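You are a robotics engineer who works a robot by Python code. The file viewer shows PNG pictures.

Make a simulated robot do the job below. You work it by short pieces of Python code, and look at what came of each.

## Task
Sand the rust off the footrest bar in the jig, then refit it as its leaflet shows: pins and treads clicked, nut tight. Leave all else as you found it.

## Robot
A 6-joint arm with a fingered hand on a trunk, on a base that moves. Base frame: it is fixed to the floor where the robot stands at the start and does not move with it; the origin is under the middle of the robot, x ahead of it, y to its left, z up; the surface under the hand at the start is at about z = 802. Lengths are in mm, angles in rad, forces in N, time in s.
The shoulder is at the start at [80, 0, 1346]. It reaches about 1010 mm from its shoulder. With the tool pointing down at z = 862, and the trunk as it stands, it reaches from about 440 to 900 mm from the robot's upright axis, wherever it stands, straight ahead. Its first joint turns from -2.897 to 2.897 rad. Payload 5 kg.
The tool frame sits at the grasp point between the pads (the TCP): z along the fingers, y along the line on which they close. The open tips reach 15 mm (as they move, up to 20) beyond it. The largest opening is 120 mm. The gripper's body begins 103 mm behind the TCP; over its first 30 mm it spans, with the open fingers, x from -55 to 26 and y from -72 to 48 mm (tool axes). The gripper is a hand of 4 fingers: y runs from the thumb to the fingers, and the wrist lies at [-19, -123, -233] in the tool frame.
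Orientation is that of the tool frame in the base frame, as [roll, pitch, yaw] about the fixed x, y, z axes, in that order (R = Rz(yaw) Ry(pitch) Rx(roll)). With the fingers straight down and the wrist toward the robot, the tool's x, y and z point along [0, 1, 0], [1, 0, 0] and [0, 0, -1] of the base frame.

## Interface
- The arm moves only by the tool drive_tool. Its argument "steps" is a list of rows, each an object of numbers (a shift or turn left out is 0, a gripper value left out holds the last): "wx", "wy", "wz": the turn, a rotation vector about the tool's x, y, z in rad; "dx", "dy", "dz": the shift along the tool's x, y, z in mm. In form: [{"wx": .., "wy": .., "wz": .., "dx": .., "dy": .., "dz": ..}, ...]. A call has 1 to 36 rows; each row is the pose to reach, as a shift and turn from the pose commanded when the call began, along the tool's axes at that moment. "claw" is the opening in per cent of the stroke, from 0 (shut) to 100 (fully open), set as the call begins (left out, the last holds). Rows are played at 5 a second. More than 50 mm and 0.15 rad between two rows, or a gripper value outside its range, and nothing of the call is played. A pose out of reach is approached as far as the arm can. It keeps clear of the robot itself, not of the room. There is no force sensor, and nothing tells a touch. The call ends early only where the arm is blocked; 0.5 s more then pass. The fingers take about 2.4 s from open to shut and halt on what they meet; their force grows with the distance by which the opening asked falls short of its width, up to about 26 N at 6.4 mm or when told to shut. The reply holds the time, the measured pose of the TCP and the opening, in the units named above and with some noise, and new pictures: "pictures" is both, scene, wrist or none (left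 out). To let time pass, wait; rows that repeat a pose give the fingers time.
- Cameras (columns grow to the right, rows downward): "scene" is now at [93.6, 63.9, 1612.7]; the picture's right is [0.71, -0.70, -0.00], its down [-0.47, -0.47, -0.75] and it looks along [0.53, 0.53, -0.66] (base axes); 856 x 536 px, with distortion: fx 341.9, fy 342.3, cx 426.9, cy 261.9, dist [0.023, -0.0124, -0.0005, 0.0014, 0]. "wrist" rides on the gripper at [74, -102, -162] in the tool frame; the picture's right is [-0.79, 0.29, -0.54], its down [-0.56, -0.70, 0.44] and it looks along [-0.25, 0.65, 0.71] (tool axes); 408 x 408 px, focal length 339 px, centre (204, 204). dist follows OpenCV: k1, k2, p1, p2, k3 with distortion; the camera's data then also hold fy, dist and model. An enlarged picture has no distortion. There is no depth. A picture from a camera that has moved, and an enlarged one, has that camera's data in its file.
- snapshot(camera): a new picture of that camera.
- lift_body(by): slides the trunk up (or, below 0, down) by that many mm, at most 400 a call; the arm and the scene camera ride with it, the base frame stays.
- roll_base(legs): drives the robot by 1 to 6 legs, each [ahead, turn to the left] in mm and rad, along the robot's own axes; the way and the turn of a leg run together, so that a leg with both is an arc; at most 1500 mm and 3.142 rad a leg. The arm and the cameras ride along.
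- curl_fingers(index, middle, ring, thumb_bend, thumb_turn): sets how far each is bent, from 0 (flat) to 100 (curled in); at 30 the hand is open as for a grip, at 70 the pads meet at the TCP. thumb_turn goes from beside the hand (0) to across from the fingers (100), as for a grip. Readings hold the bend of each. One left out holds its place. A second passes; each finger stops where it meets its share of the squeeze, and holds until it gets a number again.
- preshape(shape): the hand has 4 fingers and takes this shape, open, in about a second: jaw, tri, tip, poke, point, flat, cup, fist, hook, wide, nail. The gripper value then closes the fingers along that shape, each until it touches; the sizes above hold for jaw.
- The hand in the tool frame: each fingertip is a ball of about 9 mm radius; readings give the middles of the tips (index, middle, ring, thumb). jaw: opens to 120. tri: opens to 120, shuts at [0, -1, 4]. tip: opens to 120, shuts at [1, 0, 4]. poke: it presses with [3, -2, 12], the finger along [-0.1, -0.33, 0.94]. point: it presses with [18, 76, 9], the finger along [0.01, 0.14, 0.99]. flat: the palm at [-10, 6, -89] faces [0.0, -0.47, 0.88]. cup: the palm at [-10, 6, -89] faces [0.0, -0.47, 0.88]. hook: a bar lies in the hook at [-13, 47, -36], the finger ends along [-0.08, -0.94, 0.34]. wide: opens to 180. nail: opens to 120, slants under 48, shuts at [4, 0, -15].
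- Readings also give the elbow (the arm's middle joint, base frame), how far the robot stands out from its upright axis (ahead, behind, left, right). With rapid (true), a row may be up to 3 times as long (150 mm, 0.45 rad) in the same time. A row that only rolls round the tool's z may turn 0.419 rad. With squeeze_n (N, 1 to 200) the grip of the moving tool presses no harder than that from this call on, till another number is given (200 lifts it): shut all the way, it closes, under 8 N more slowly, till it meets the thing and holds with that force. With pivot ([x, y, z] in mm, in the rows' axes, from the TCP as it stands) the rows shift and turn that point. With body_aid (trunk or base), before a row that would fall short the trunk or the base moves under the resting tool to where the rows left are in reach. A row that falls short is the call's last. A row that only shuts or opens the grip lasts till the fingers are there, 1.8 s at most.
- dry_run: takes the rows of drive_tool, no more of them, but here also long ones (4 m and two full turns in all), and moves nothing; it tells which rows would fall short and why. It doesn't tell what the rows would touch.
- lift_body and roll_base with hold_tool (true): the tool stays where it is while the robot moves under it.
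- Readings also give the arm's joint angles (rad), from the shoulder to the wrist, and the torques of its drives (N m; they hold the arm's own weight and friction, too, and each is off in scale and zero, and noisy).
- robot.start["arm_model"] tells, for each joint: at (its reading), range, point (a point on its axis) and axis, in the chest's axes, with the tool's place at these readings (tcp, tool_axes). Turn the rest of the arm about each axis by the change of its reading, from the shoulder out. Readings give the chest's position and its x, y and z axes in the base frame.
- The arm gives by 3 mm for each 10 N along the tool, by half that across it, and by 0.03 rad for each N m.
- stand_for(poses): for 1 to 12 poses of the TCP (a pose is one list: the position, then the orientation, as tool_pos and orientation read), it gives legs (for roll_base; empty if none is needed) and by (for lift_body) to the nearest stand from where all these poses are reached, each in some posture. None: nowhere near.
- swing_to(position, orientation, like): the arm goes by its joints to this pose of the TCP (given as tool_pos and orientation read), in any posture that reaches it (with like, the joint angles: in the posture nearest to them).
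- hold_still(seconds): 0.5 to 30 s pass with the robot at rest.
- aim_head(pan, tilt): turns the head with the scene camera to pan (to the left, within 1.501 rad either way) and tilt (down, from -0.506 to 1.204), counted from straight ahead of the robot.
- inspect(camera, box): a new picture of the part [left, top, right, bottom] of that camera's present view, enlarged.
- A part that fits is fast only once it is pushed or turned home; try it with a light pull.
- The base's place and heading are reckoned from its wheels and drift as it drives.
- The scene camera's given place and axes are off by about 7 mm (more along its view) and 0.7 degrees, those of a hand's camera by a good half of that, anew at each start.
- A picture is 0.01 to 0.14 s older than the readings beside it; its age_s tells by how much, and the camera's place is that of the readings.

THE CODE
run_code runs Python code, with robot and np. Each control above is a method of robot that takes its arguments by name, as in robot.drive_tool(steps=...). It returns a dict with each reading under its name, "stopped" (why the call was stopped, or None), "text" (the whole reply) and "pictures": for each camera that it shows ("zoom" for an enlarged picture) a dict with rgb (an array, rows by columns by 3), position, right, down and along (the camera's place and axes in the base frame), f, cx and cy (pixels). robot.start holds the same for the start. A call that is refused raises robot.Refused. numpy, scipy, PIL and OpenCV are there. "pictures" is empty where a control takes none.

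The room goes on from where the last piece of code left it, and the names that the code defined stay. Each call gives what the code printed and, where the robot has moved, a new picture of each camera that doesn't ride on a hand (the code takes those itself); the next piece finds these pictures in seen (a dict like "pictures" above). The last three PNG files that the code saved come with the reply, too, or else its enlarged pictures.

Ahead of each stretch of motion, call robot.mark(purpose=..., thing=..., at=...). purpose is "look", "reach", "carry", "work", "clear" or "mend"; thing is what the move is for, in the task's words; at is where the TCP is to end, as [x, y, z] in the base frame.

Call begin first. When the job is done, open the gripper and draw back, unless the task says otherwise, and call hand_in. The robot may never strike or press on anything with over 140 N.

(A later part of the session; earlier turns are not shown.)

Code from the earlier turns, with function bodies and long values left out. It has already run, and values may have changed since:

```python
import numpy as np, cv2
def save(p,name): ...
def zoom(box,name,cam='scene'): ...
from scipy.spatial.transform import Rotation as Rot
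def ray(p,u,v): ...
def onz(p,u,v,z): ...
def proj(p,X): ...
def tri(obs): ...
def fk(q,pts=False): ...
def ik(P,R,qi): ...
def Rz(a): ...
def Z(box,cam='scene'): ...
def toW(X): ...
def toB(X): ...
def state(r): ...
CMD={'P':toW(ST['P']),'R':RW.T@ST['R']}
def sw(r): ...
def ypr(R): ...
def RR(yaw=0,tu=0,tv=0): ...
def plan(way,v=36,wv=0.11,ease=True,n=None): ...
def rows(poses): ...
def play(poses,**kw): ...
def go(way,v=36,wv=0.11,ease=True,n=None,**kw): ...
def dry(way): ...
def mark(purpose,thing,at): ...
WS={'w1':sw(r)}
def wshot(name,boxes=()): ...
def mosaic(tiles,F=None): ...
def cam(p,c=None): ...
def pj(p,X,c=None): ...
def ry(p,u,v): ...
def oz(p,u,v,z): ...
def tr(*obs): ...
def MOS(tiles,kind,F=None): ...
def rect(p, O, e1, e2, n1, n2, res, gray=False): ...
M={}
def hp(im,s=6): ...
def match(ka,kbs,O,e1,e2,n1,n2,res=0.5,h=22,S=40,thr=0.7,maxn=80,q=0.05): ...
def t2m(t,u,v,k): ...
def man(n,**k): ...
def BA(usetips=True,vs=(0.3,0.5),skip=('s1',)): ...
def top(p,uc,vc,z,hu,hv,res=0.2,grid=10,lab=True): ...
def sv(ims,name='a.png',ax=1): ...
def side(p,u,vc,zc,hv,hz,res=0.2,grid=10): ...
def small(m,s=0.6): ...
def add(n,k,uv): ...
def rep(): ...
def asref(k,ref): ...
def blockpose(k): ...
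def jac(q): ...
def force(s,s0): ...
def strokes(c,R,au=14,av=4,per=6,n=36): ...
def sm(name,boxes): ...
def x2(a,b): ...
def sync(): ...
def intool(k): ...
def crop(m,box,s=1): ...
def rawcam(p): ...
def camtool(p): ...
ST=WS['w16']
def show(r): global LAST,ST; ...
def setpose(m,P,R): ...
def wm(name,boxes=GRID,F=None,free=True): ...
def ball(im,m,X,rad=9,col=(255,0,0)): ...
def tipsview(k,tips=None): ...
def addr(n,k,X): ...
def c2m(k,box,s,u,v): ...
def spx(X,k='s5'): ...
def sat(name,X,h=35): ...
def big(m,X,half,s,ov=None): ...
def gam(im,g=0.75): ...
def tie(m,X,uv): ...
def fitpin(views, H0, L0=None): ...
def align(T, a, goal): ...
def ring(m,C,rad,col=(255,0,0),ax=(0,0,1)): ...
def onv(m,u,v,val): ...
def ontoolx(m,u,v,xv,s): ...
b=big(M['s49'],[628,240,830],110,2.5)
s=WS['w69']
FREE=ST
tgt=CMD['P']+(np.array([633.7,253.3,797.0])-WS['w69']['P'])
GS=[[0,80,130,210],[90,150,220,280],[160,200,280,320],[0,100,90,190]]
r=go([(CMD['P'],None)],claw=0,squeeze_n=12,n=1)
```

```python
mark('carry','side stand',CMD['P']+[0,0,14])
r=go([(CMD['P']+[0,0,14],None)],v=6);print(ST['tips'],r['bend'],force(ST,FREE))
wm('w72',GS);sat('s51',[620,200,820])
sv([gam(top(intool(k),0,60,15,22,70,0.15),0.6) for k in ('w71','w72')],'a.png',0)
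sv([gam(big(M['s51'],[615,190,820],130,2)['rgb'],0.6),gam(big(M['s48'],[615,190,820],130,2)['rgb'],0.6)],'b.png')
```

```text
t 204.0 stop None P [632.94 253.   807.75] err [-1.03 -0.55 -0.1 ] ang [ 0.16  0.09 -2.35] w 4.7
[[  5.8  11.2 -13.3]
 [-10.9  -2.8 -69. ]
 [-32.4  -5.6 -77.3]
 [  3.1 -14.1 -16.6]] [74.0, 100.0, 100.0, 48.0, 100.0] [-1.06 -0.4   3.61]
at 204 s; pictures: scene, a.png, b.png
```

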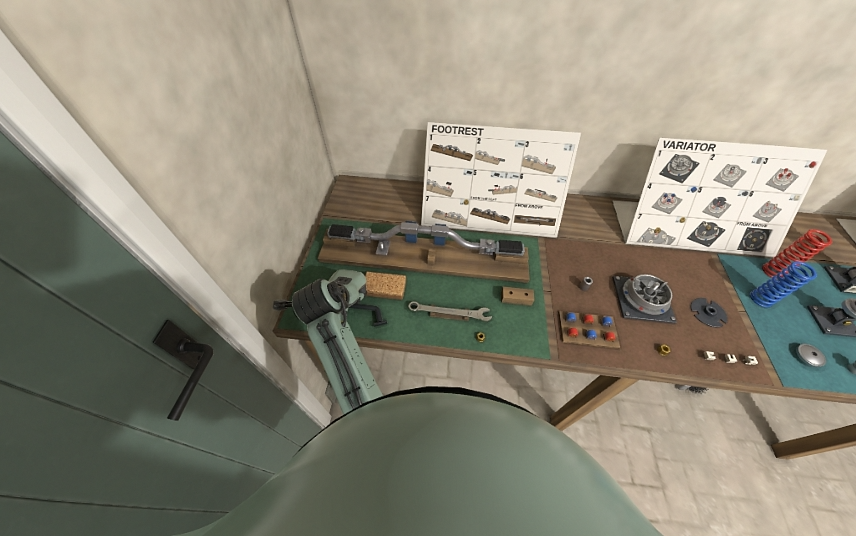

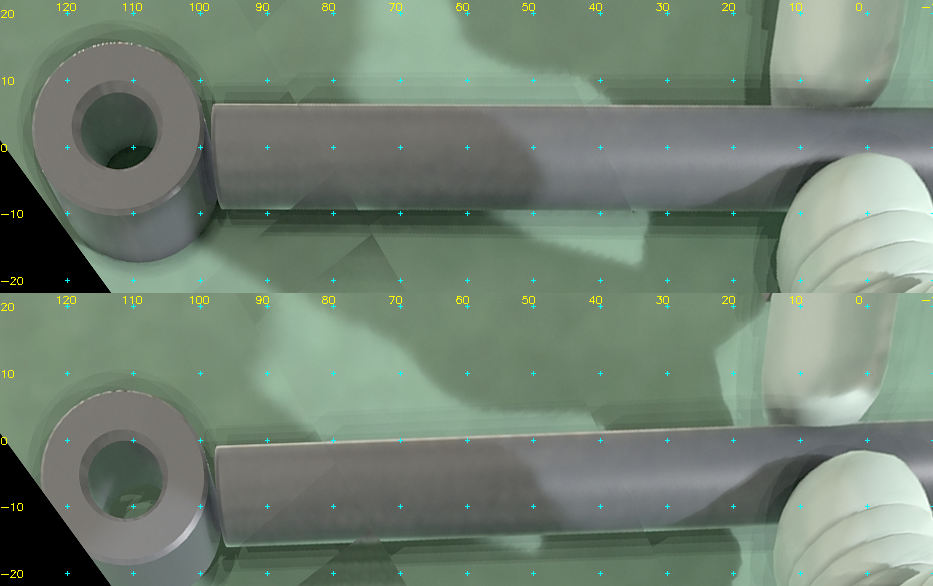

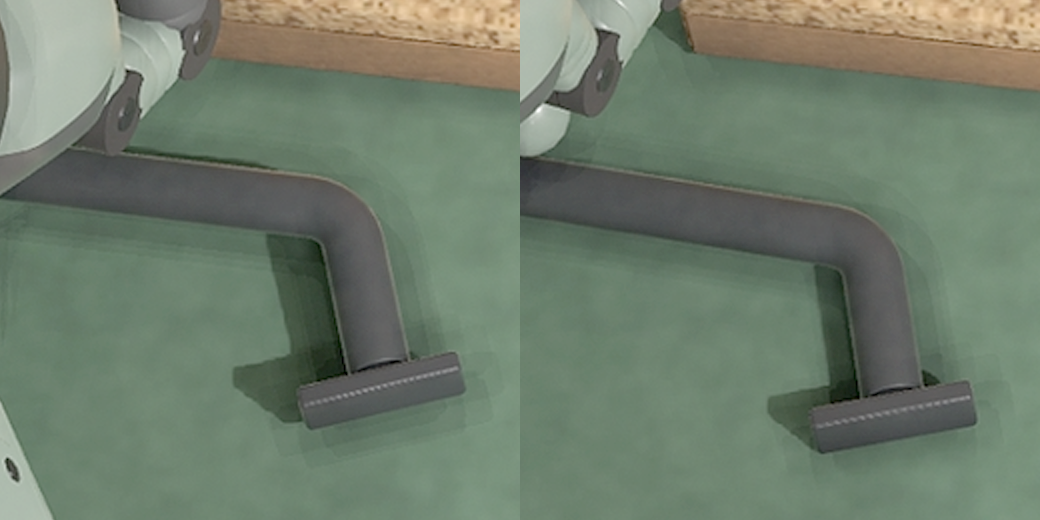

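```python
r=robot.hold_still(seconds=2.5);show(r);print(ST['tips'],r['bend'])
wm('w73',GS+[[185,205,253,273]]);sat('s52',[620,200,820])
sv([gam(top(intool(k),0,60,15,26,70,0.15),0.6) for k in ('w72','w73')],'a.png',0)
sv([gam(crop(M['w73'],[180,200,260,280],1.1),0.7),gam(big(M['s52'],[615,190,820],130,2)['rgb'],0.6)],'b.png')
```

```text
t 206.5 stop None P [633.07 253.07 807.87] err [-0.89 -0.47  0.01] ang [ 0.15  0.08 -2.34] w 4.7
[[  5.8  11.2 -13.3]
 [-10.9  -2.8 -69. ]
 [-32.4  -5.6 -77.3]
 [  3.1 -14.1 -16.6]] [74.0, 100.0, 100.0, 48.0, 100.0]
at 207 s; pictures: scene, a.png, b.png
```

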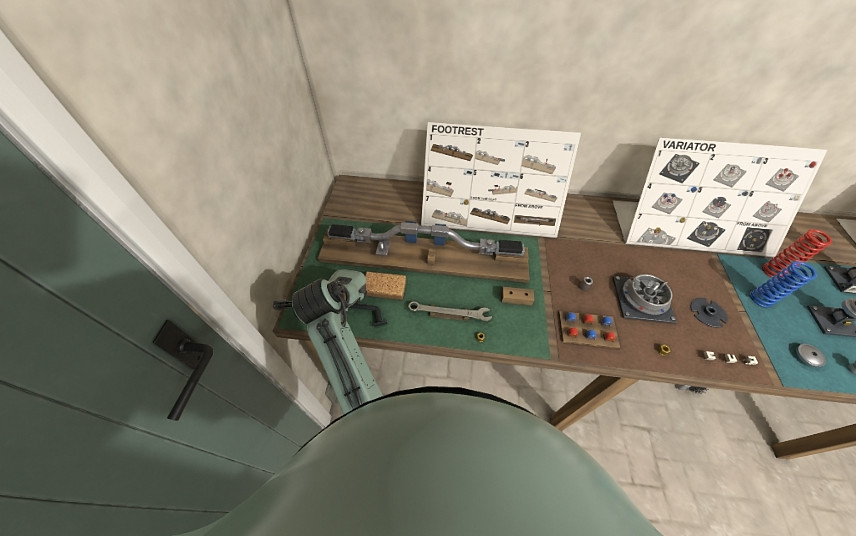

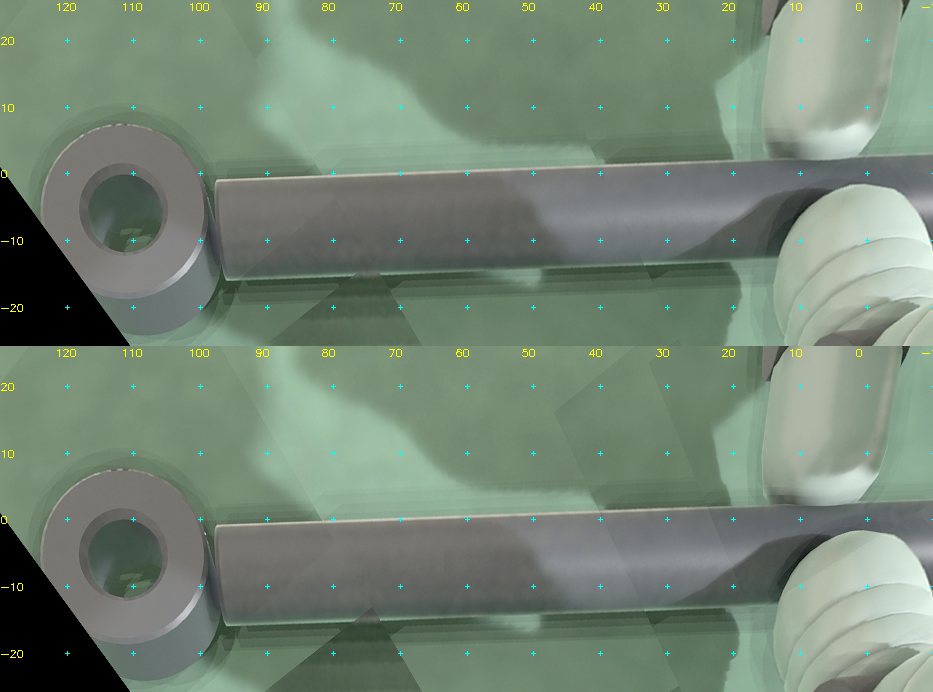

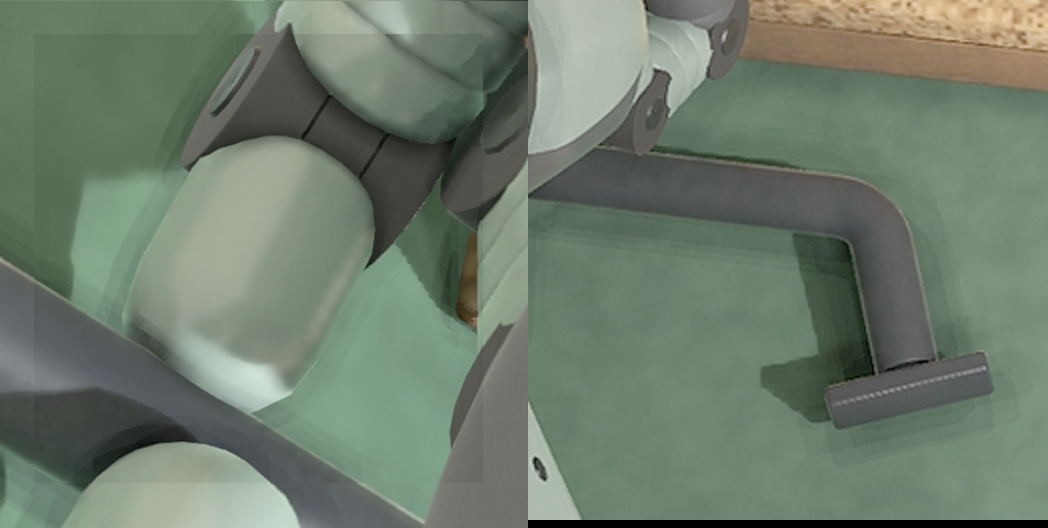

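```python
R1=RR(-27.5)
print(dry([([756.6,93,882],R1),([756.6,93,842],R1)]))
mark('carry','side stand',[756.6,93,882])
r=go([([636,250,846],RR(-3)),([690,178,880],RR(-15)),([745,105,887],RR(-26)),([756.6,93,882],R1)],v=14,wv=0.04);print(ST['tips'],r['bend'])
GS=[[0,80,130,210],[90,150,220,280],[0,115,68,183],[0,150,68,218]]
wm('w74',GS);sat('s53',[780,130,870])
sv([gam(crop(M['w74'],[0,100,130,230],0.75),0.7),gam(M['s53']['rgb'],0.7)],'a.png')
```

```text
every row is in reach
fingertips at the last pose, as now bent (base frame): [[740.0, 227.0, 856.0], [722.0, 215.0, 911.0], [713.0, 195.0, 919.0], [715.0, 232.0, 858.0]]
t 211.8 stop None P [756.63  92.97 881.28] err [ 0.03 -0.03 -0.72] ang [ -0.12   0.11 -27.24] w 5.4
[[  5.4  10.7 -13.6]
 [-10.9  -2.8 -69. ]
 [-32.4  -5.6 -77.3]
 [  4.  -14.8 -16.5]] [74.0, 100.0, 100.0, 48.0, 100.0]
at 212 s; pictures: scene, a.png
```

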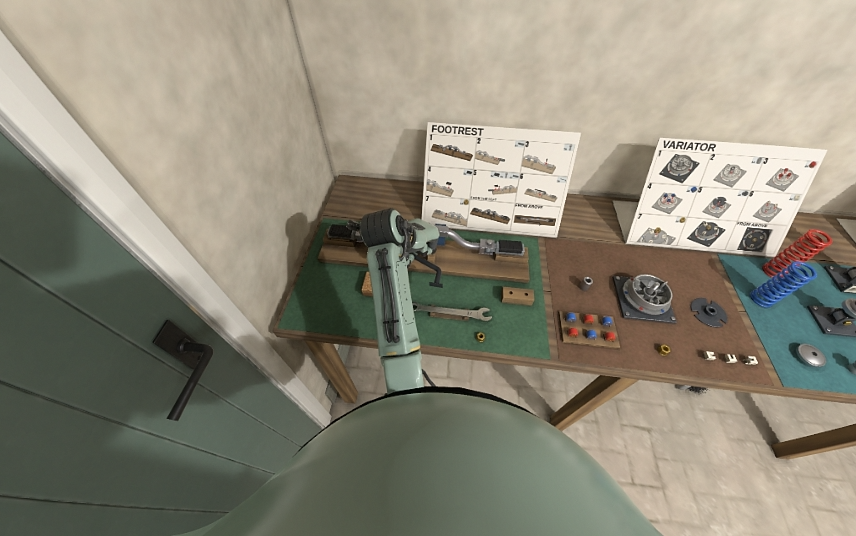

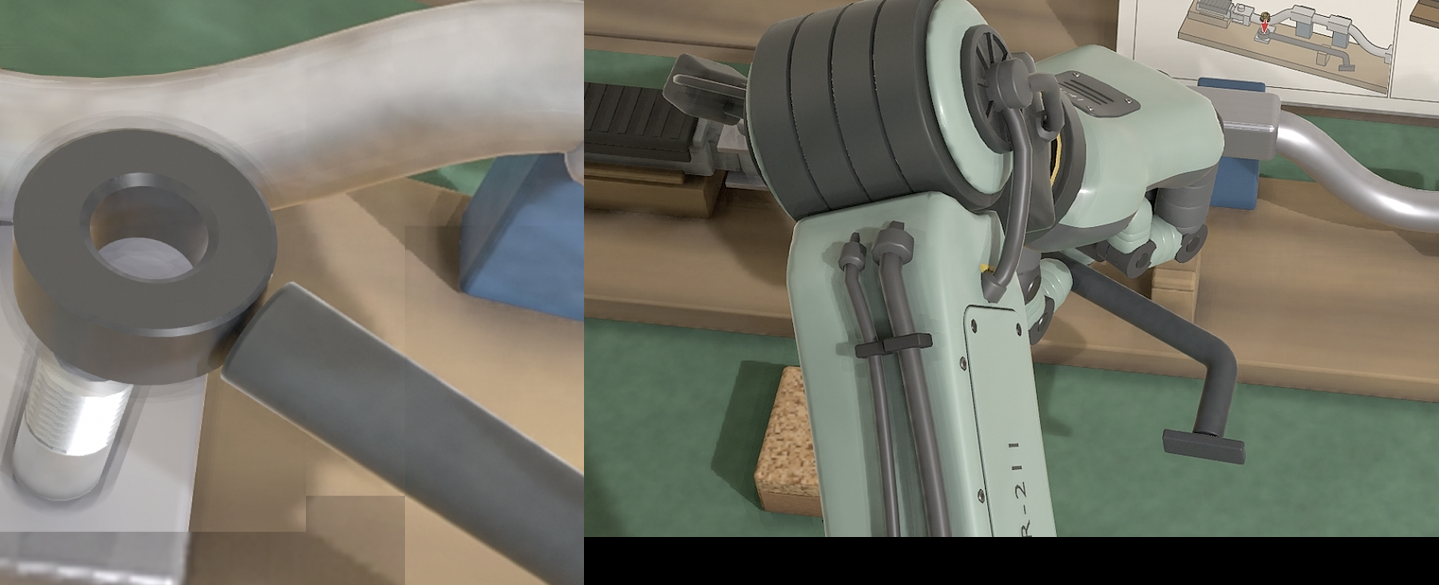

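```python
sv([gam(top(intool(k),-3,108,17,24,22,0.09,grid=5),0.6) for k in ('w71','w73','w74')],'a.png')
sv([gam(top(M['w74'],800,192,847.5,22,22,0.09,grid=5),0.8),gam(top(M['s53'],700,25,892,38,32,0.155),0.6),gam(top(M['s4'],605,175,810.5,38,32,0.155),0.6)],'b.png');print(WS['w74']['P'])
```

```text
[756.61  92.99 881.71]
at 212 s; pictures: a.png, b.png
```

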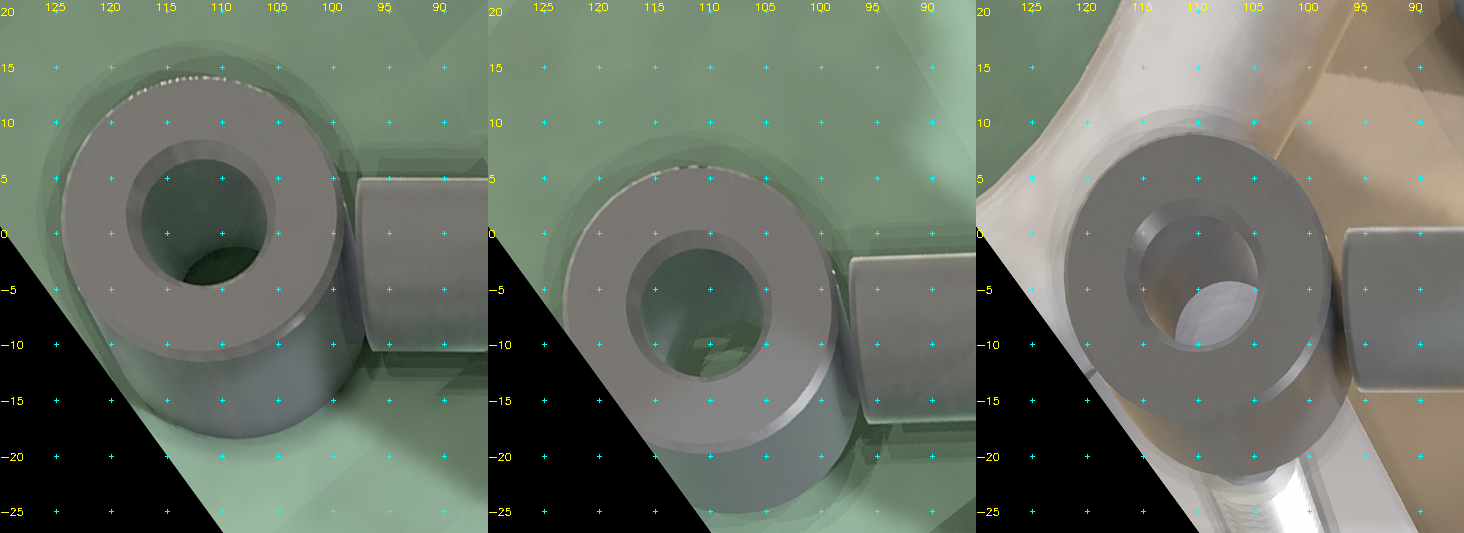

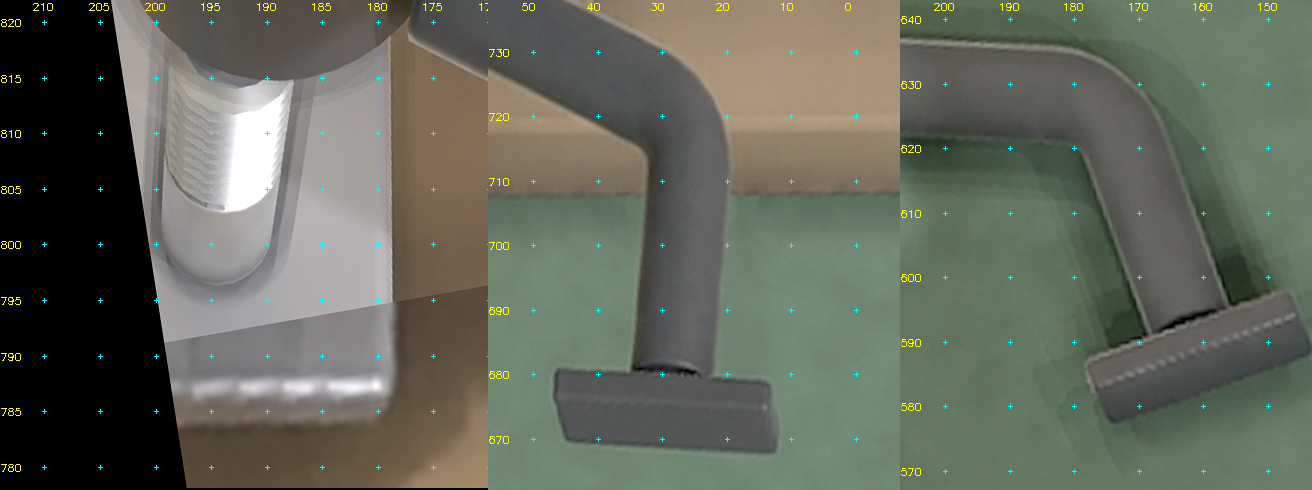

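```python
s=WS['w74']
Eb=np.array([110.5,-0.9,-1.8]);a_t=np.array([-0.022,0.10,1.]);a_t/=np.linalg.norm(a_t)
STUD=np.array([801.4,194.3,876.0])
T=s['P']+s['R']@Eb;a=s['R']@a_t;print(T,a)
ax_=np.cross(a,[0,0,-1.]);dR=Rz(-1.8)@Rot.from_rotvec(ax_).as_matrix()
Pn=STUD+[0,0,2.5]+dR@(s['P']-T)
P1=CMD['P']+(Pn-s['P']);R1=dR@CMD['R'];print(P1,ypr(R1))
mark('carry','side stand',P1)
r=go([(P1,R1)],v=4,wv=0.025);print(ST['tips'])
wm('w75',GS)
sv([gam(top(intool('w75'),-8,108,14.7,28,22,0.09,grid=5),0.6),gam(top(M['w75'],805,192,847.5,28,22,0.09,grid=5),0.8)],'a.png');print(WS['w75']['P'])
```

```text
[806.39 191.65 883.28] [ 0.08 -0.07 -0.99]
[748.32  97.47 874.49] [  1.35   5.6  -29.23]
t 213.5 stop None P [747.29  96.43 873.75] err [-1.03 -1.04 -0.75] ang [  1.32   5.57 -29.08] w 5.4
[[  5.4  10.7 -13.6]
 [-10.9  -2.8 -69. ]
 [-32.4  -5.6 -77.3]
 [  4.  -14.8 -16.5]]
[747.91  97.05 874.2 ]
at 214 s; pictures: scene, a.png
```

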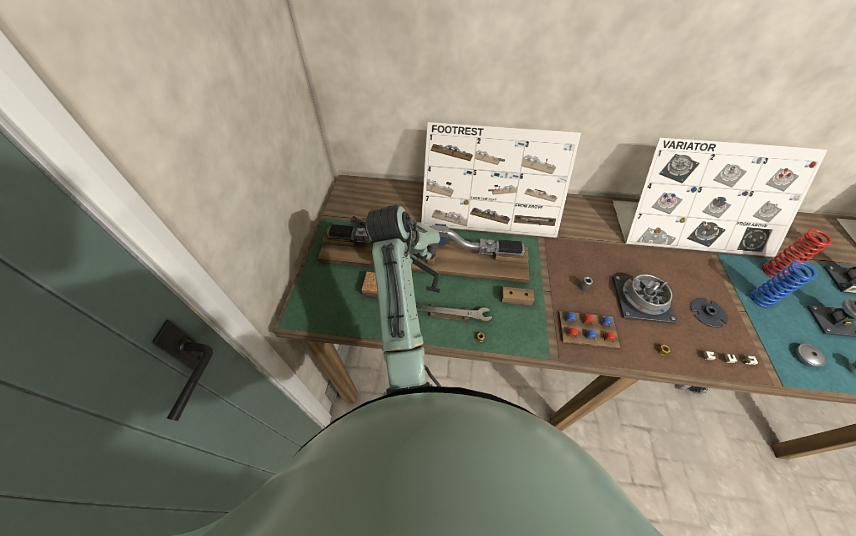

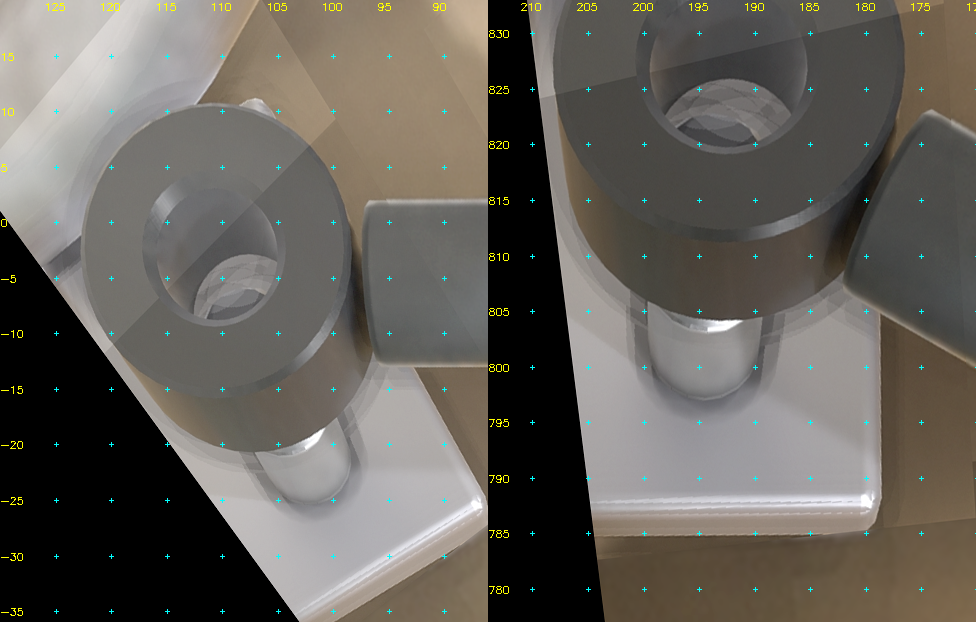

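```python
m=M['w75'];o,_=cam(m);print(o)
def lift(P,z): P=np.array(P,float);return o+(P-o)*(z-o[2])/(P[2]-o[2])
zt=o[2]-(o[2]-847.5)*24.5/31.5
print('eye top',lift([827.0,192.4,847.5],zt),'bore bottom far edge',lift([825.9,192.3,847.5],zt-12),'outer bottom near',lift([804.3,192.6,847.5],zt-12.3),'stud top far',lift([822.7,193.3,847.5],876))
```

```text
[ 707.89  199.09 1045.57]
eye top [800.53 193.89 891.52] bore bottom far edge [806.83 193.4  879.52] outer bottom near [788.86 193.64 879.22] stud top far [806.18 194.13 876.  ]
at 214 s; pictures: none, as the robot has not moved
```

```python
FREE=ST
p0=CMD['P']+[0.8,0.8,0]
mark('work','put the side stand on its stud',p0+[0,0,-31])
r=go([(p0+[0,0,-1],None),(p0+[0,0,-12],None)],v=3);print(force(ST,FREE),ST['tips'])
wm('w76',GS)
sv([gam(top(intool('w76'),-8,108,14.7,28,22,0.11,grid=5),0.6),gam(crop(M['w76'],[0,100,260,300],0.42),0.7)],'a.png')
```

```text
t 215.2 stop None P [749.33  98.6  862.78] err [0.21 0.33 0.28] ang [  1.3    5.57 -29.01] w 5.4
[ 0.77  0.3  -1.32] [[  5.4  10.7 -13.6]
 [-10.9  -2.8 -69. ]
 [-32.4  -5.6 -77.3]
 [  4.  -14.8 -16.5]]
at 215 s; pictures: scene, a.png
```

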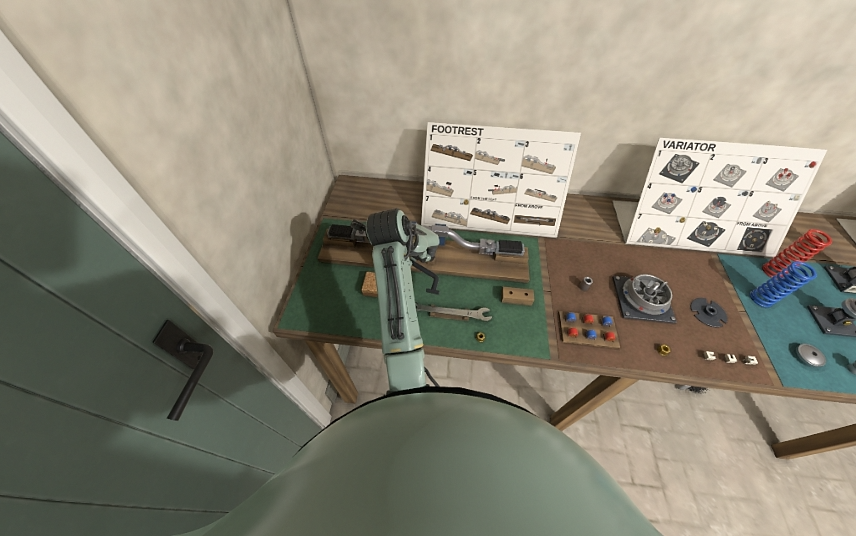

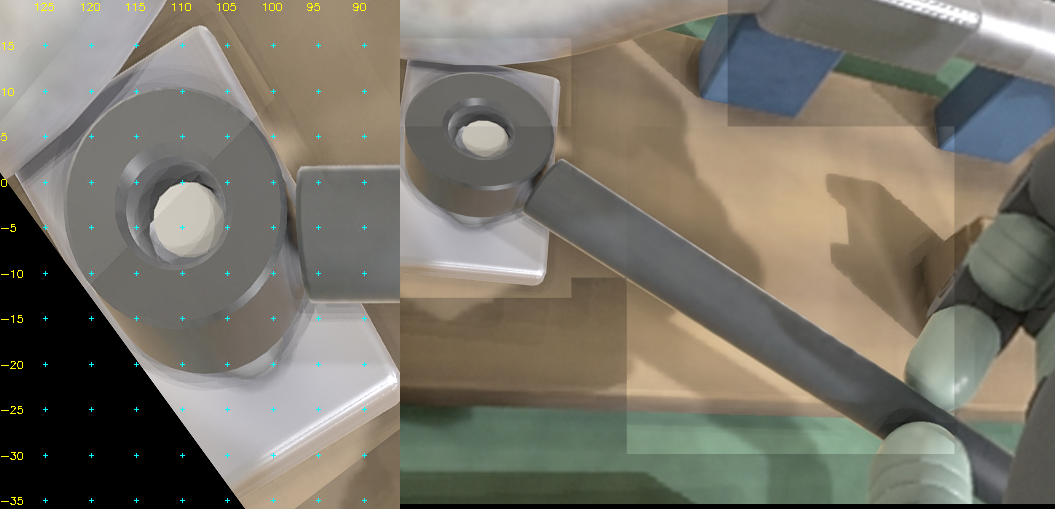

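```python
p1=CMD['P'].copy()
r=go([(p1+[0,0,-19],None),(p1+[-0.2,-0.3,-23],None)],v=4);print(force(ST,FREE),ST['tips'])
wm('w77',GS+[[120,60,250,190]],free=False)
sat('s54',[760,60,860])
sv([gam(crop(M['w77'],[0,60,280,300],0.42),0.7),gam(M['s54']['rgb'][:,150:750],0.7)],'a.png')
```

```text
t 217.4 stop None P [748.62  99.1  839.81] err [-0.3   1.13  0.31] ang [  1.28   5.55 -28.94] w 5.3
[-0.88 -2.86 -2.9 ] [[  3.8  10.3 -15. ]
 [-10.9  -2.8 -69. ]
 [-32.4  -5.6 -77.3]
 [  4.  -14.8 -16.5]]
at 217 s; pictures: scene, a.png
```

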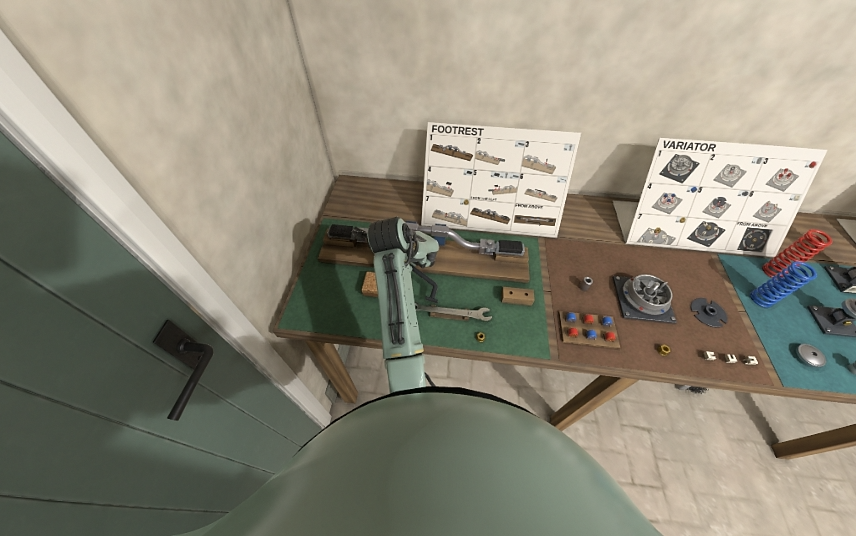

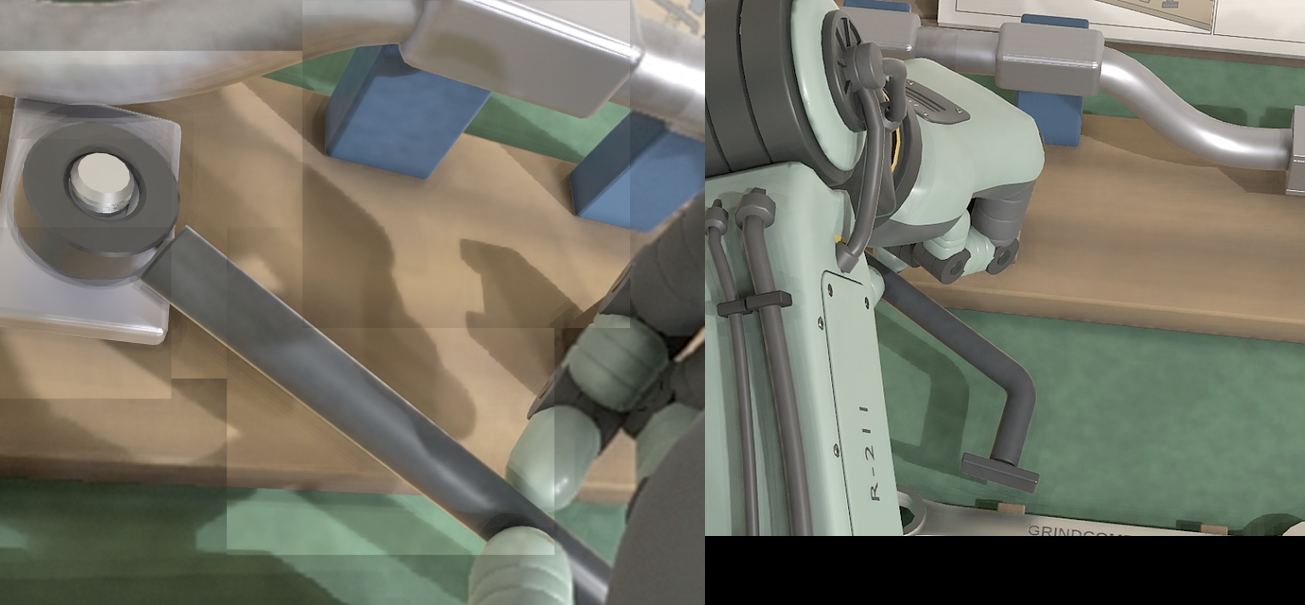

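```python
sv([gam(top(M['w77'],801,190,870,22,24,0.09,grid=5),0.6),gam(top(M['w76'],801,190,878,22,24,0.09,grid=5),0.6)],'a.png')
print(cam(M['w77'])[0],cam(M['w76'])[0])
sv([gam(top(intool('w77'),0,55,12,22,70,0.15),0.6)],'b.png')
```

```text
[ 708.35  201.18 1011.09] [ 709.09  200.46 1033.95]
at 217 s; pictures: a.png, b.png
```

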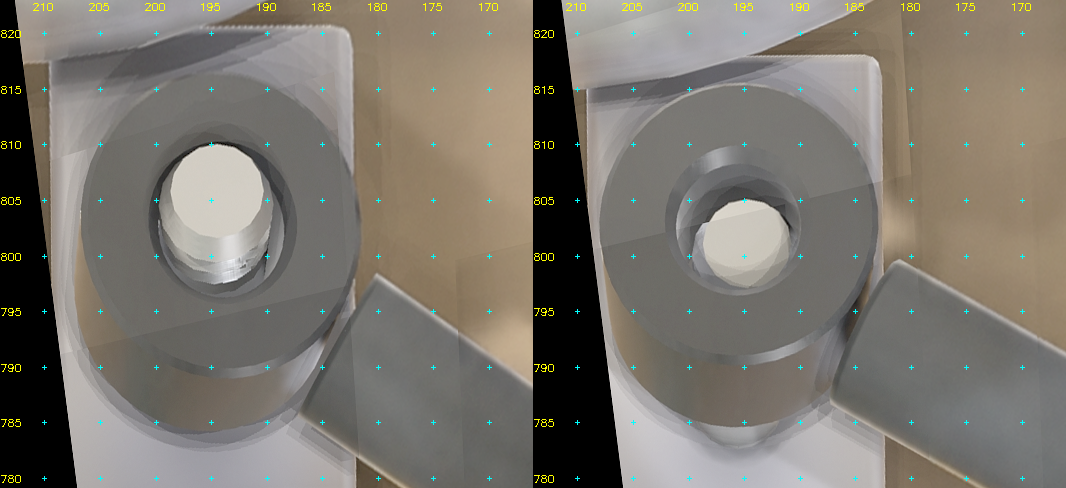

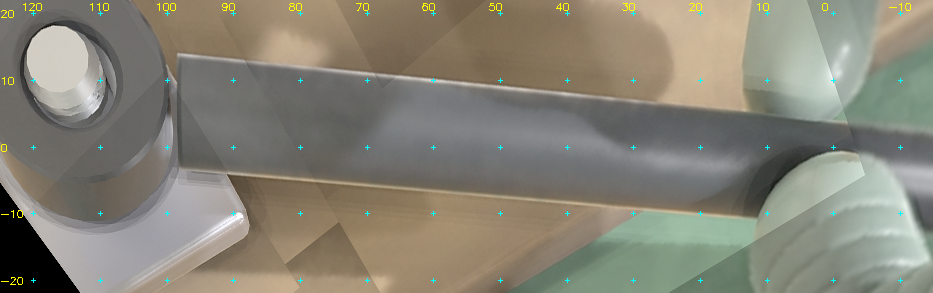

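```python
E=np.array([801.6,194.3,866.]);p1=CMD['P'].copy();R0=CMD['R'].copy()
yax=np.array([np.cos(np.radians(29)),-np.sin(np.radians(29)),0])
def about(C,rv,P,R):
    D=Rot.from_rotvec(np.radians(rv)).as_matrix();return C+D@(P-C),D@R
print(about(E,-7.5*yax,p1,R0)[0]-p1)
mark('mend','side stand on its stud',p1+[0,0,3])
pp=[about(E,-a*yax,p1,R0) for a in (1.5,3.5,5.5,7,8)]
r=play(pp);print(ST['tips'])
wm('w78',GS)
sv([gam(top(M['w78'],801,190,866,22,24,0.11,grid=5),0.6),gam(top(intool('w78'),0,55,12,22,70,0.18),0.6)],'a.png');print(cam(M['w78'])[0])
```

```text
[-1.22 -2.2  14.56]
t 218.8 stop None P [746.82  96.48 855.02] err [-0.83  0.8  -0.01] ang [ -7.03   5.62 -30.1 ] w 5.6
[[  3.8  10.3 -15. ]
 [-10.9  -2.8 -69. ]
 [-32.4  -5.6 -77.3]
 [  4.  -14.8 -16.5]]
[ 719.7   219.   1014.68]
at 219 s; pictures: scene, a.png
```

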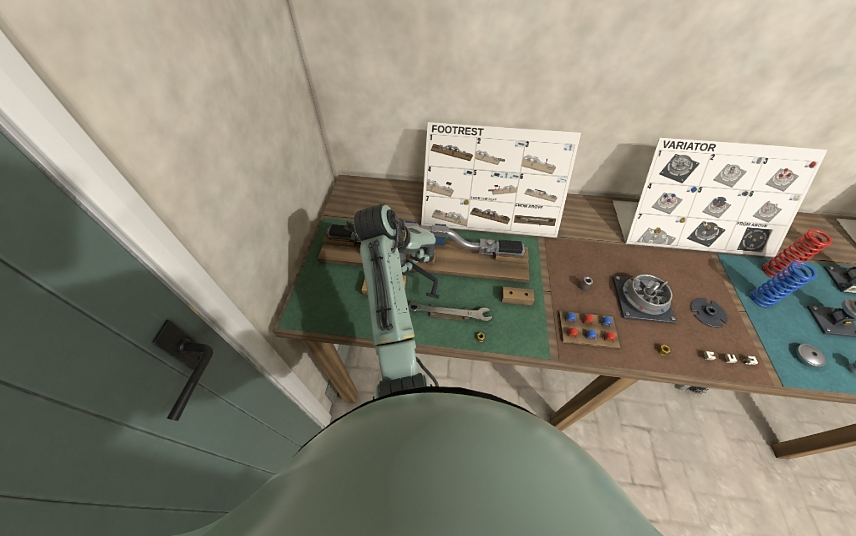

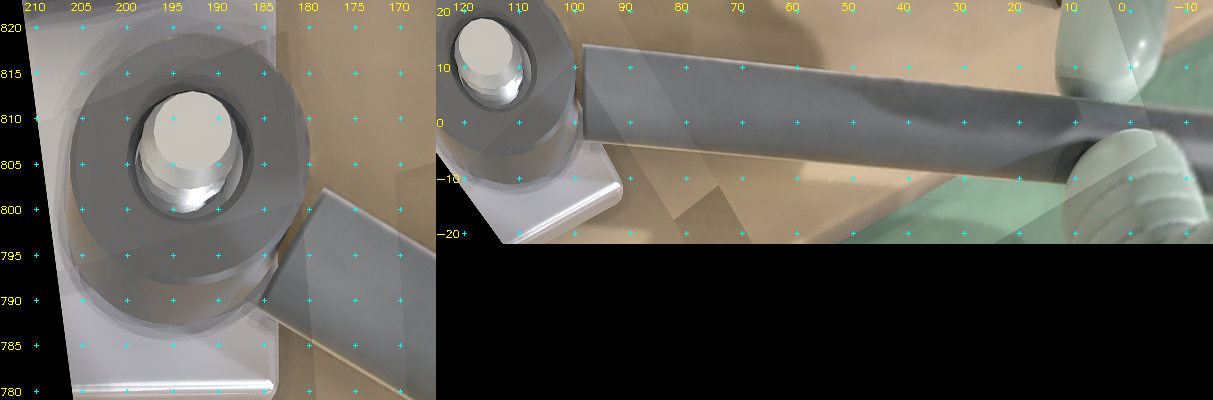

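```python
p2=CMD['P'].copy();R2=CMD['R'].copy()
xax=np.array([np.sin(np.radians(29)),np.cos(np.radians(29)),0])
pp=[]
for i,(a,b,dz,rl) in enumerate([(0.5,0.3,-0.3,0.8),(1.0,0.8,-0.6,1.6),(1.6,0.8,-1,2.4),(2.0,0,-1.4,3),(1.4,-0.6,-1.8,3),(0.8,0,-2.4,3),(1.2,0.6,-3.2,3),(1.2,0.3,-4,3)]):
    P,R=about(E,rl*xax,p2,R2);pp.append((P+a*xax+b*yax+[0,0,dz],R))
r=play(pp);print(ST['tips'])
wm('w79',GS)
sv([gam(top(M['w79'],801,190,866,22,24,0.11,grid=5),0.6),gam(top(intool('w79'),0,55,12,22,70,0.18),0.6)],'a.png');print(cam(M['w79'])[0])
```

```text
t 220.7 stop None P [746.57  96.64 850.35] err [-1.42 -0.21 -0.67] ang [ -6.91   8.58 -29.9 ] w 5.7
[[  3.8  10.3 -15. ]
 [-10.9  -2.8 -69. ]
 [-32.4  -5.6 -77.3]
 [  4.  -15.2 -16.2]]
[ 726.46  215.23 1014.79]
at 221 s; pictures: scene, a.png
```

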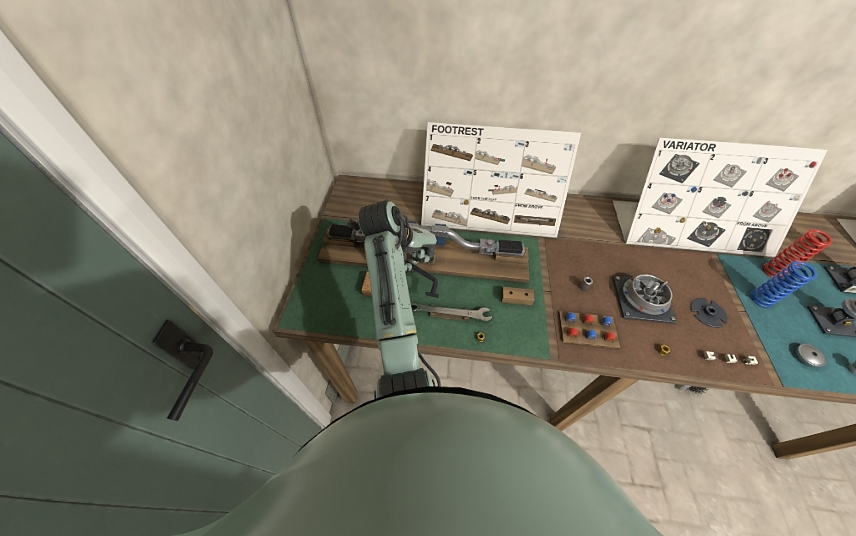

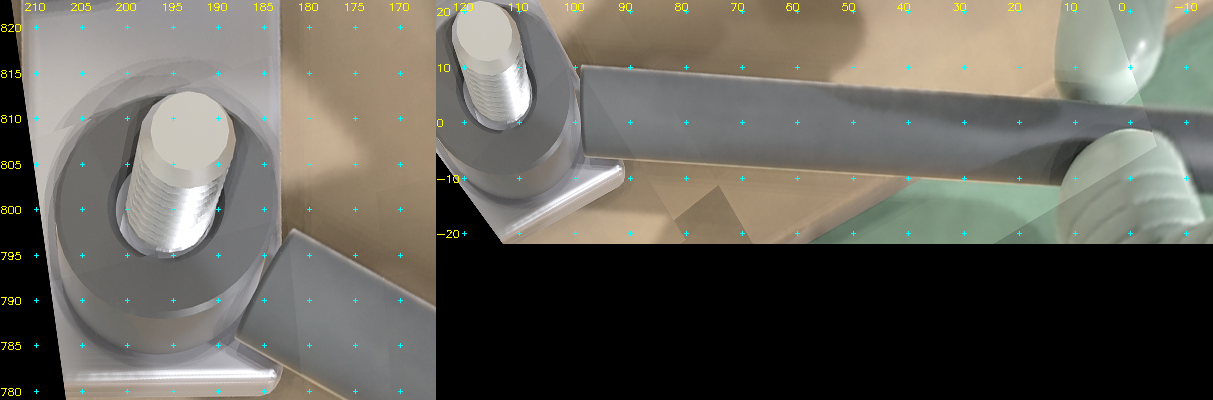

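```python
p3=CMD['P'].copy();R3=CMD['R'].copy();E=np.array([801.6,194.3,855.])
P,R=about(E,-3*xax,p3+[0,0,-7],R3);P,R=about(E,2.0*yax,P,R)
for n,t in dict(pip=(4,51,-44),prox=(4,58,-70),mcp=(4,55,-90)).items(): print(n,p3+R3@np.array(t),P+R@np.array(t))
mark('work','rest the side stand on its stud',P)
r=go([(P,R)],v=4,wv=0.03);print(force(ST,FREE),ST['tips'])
wm('w80',GS);sat('s55',[720,40,850])
mark('clear','side stand',P+[0,0,25])
r=go([(CMD['P'],None)],claw=24,n=1)
wm('w81',GS);sat('s56',[720,40,850])
sv([gam(crop(M[k],[0,80,280,300],0.36),0.7) for k in ('w80','w81')],'a.png')
sv([gam(M[k]['rgb'][100:,200:700],0.7) for k in ('s55','s56')],'b.png')
```

```text
pip [801.77  76.33 886.22] [800.16  76.21 878.57]
prox [812.6   73.6  910.72] [809.43  73.34 903.69]
mcp [813.75  75.64 930.81] [809.33  75.28 923.82]
t 222.0 stop None P [746.7   97.36 839.9 ] err [-2.01  0.38 -0.28] ang [ -4.71   5.76 -29.85] w 5.6
[-0.39 -0.31  0.54] [[  3.8  10.3 -15. ]
 [-10.9  -2.8 -69. ]
 [-32.4  -5.6 -77.3]
 [  3.  -15.2 -16.1]]
t 223.4 stop None P [746.22  97.39 839.71] err [-2.49  0.42 -0.46] ang [ -4.77   5.79 -29.89] w 28.8
at 223 s; pictures: scene, a.png, b.png
```

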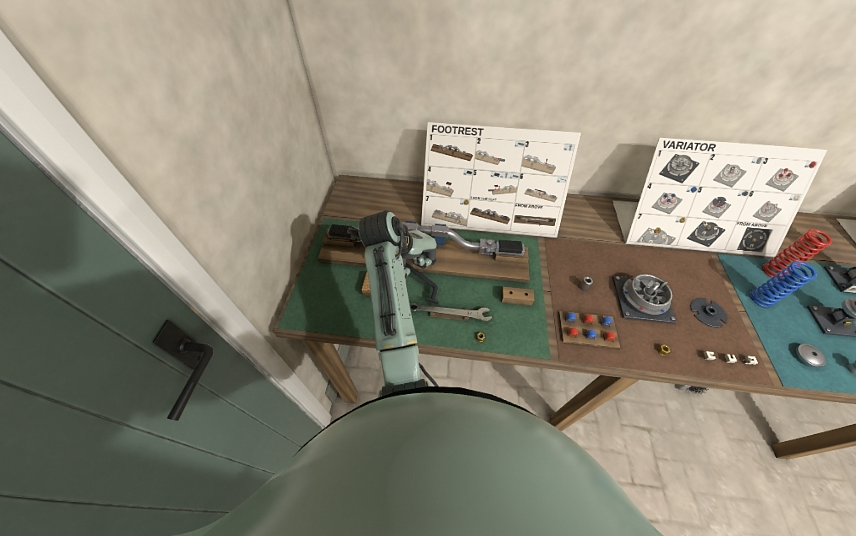

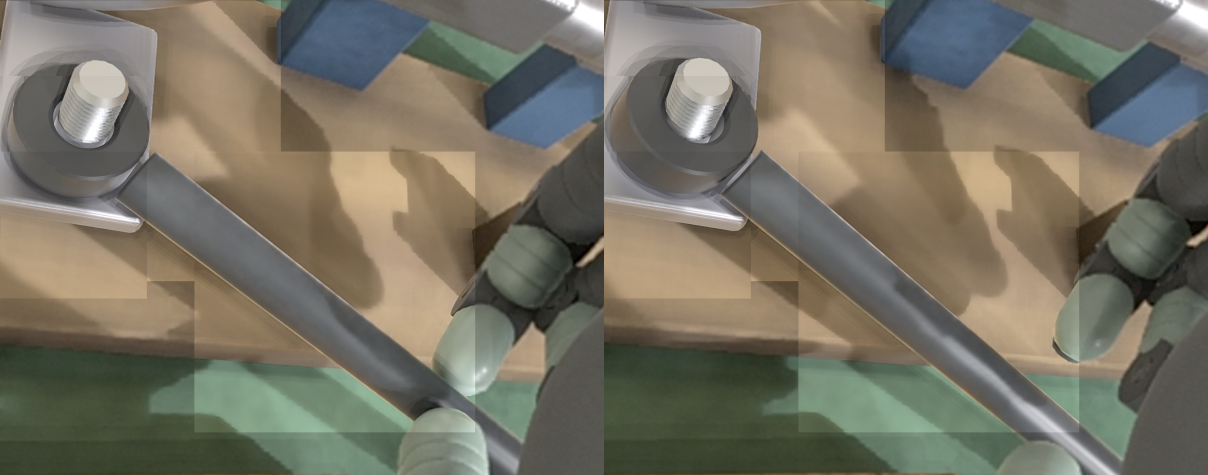

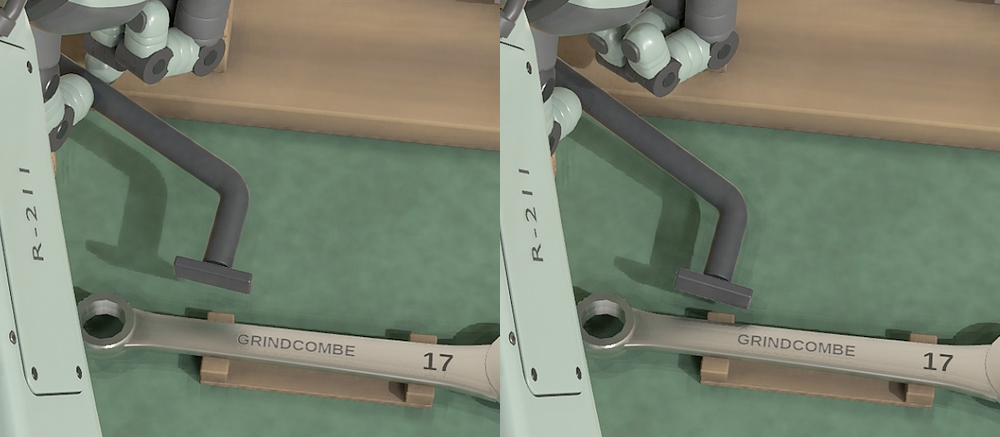

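```python
sv([gam(top(M['s56'],700,40,z,45,45,0.18),0.6) for z in (830,)]+[gam(top(M['w81'],770,140,842,45,70,0.18),0.6)],'a.png')
sv([gam(top(M[k],800,55,848,25,18,0.11,grid=5),0.8) for k in ('s46','s1','w2')],'b.png')
```

```text
at 223 s; pictures: a.png, b.png
```

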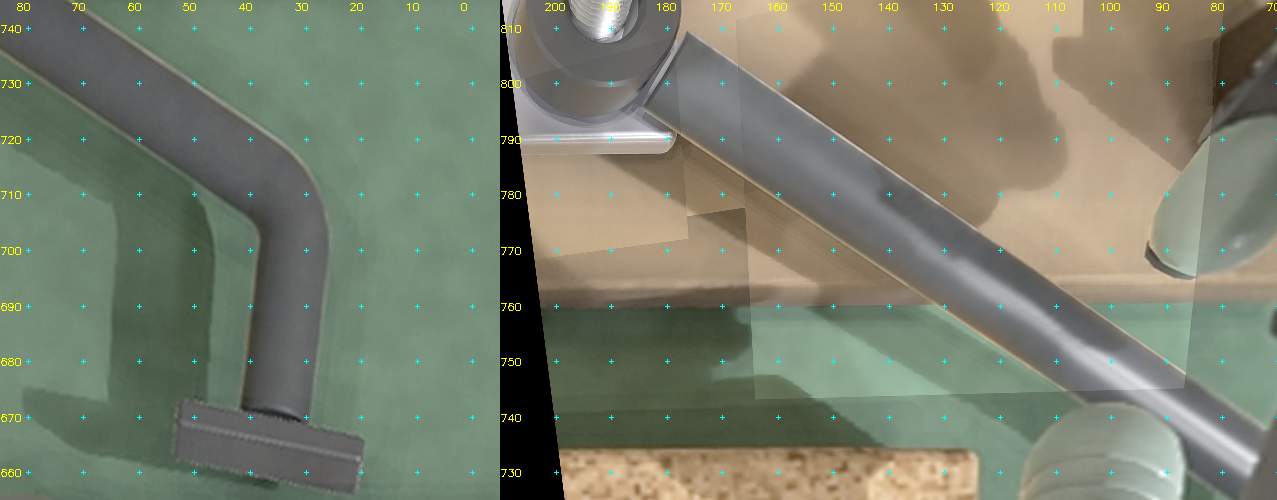

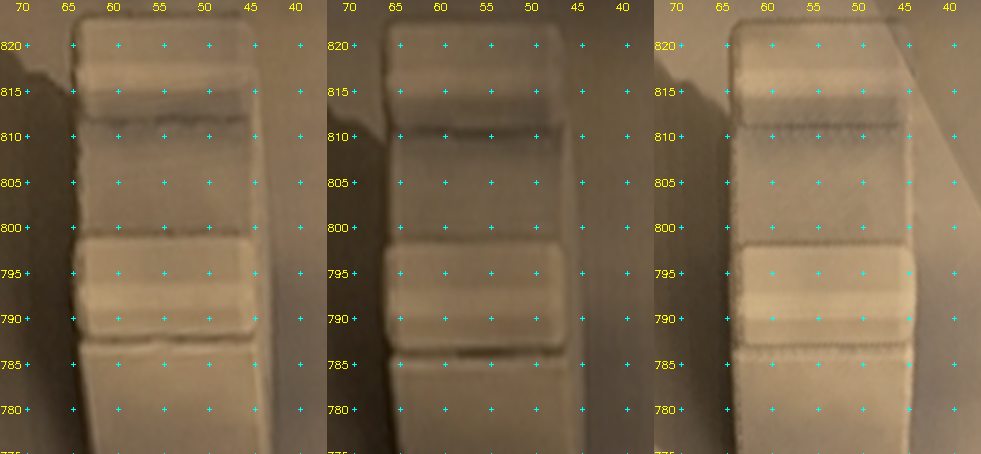

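```python
G=np.array([688.2,33.1,833.]);R1=RR(-95)
tc=G-R1@np.array([3.7,-1.5,-14.5]);print(tc)
print(dry([(tc,R1),([779.3,-4.9,853],RR(-65))]))
mark('reach','side stand, by its bent leg',tc+[0,0,26])
p0=CMD['P'].copy()
r=go([(p0+[-3,-3,22],RR(-36)),([705,52,862],RR(-78)),(tc+[0,0,26],R1)],v=25,claw=22)
wm('w82',[[130,170,260,300],[150,230,250,330]]);sat('s57',[720,40,850])
sv([gam(top(M[k],690,35,833,35,30,0.14),0.6) for k in ('s57','w82')],'a.png');print(WS['w82']['P'],ST['tips'])
```

```text
[684.38  31.93 818.5 ]
would fall short: row 1 (row 1: joint 5 at its end (1 is at the shoulder); short by 12.0 mm and 0.14 rad; another posture of the arm reaches the last pose; with body_aid the robot looks for a place from which the rows are in reach)
fingertips at the last pose, as now bent (base frame): [[784.0, 115.0, 868.0], [756.0, 129.0, 909.0], [735.0, 121.0, 919.0], [756.0, 154.0, 869.0]]
t 226.2 stop None P [705.32  49.69 859.97] err [20.93 17.76 15.47] ang [  0.41  -0.08 -78.52] w 26.6
[692.76  39.03 850.69] [[  3.8  22.3 -14.7]
 [-10.8  -3.5 -55.8]
 [-33.1  -7.5 -65.7]
 [  2.5 -22.3 -17.3]]
at 226 s; pictures: scene, a.png
```

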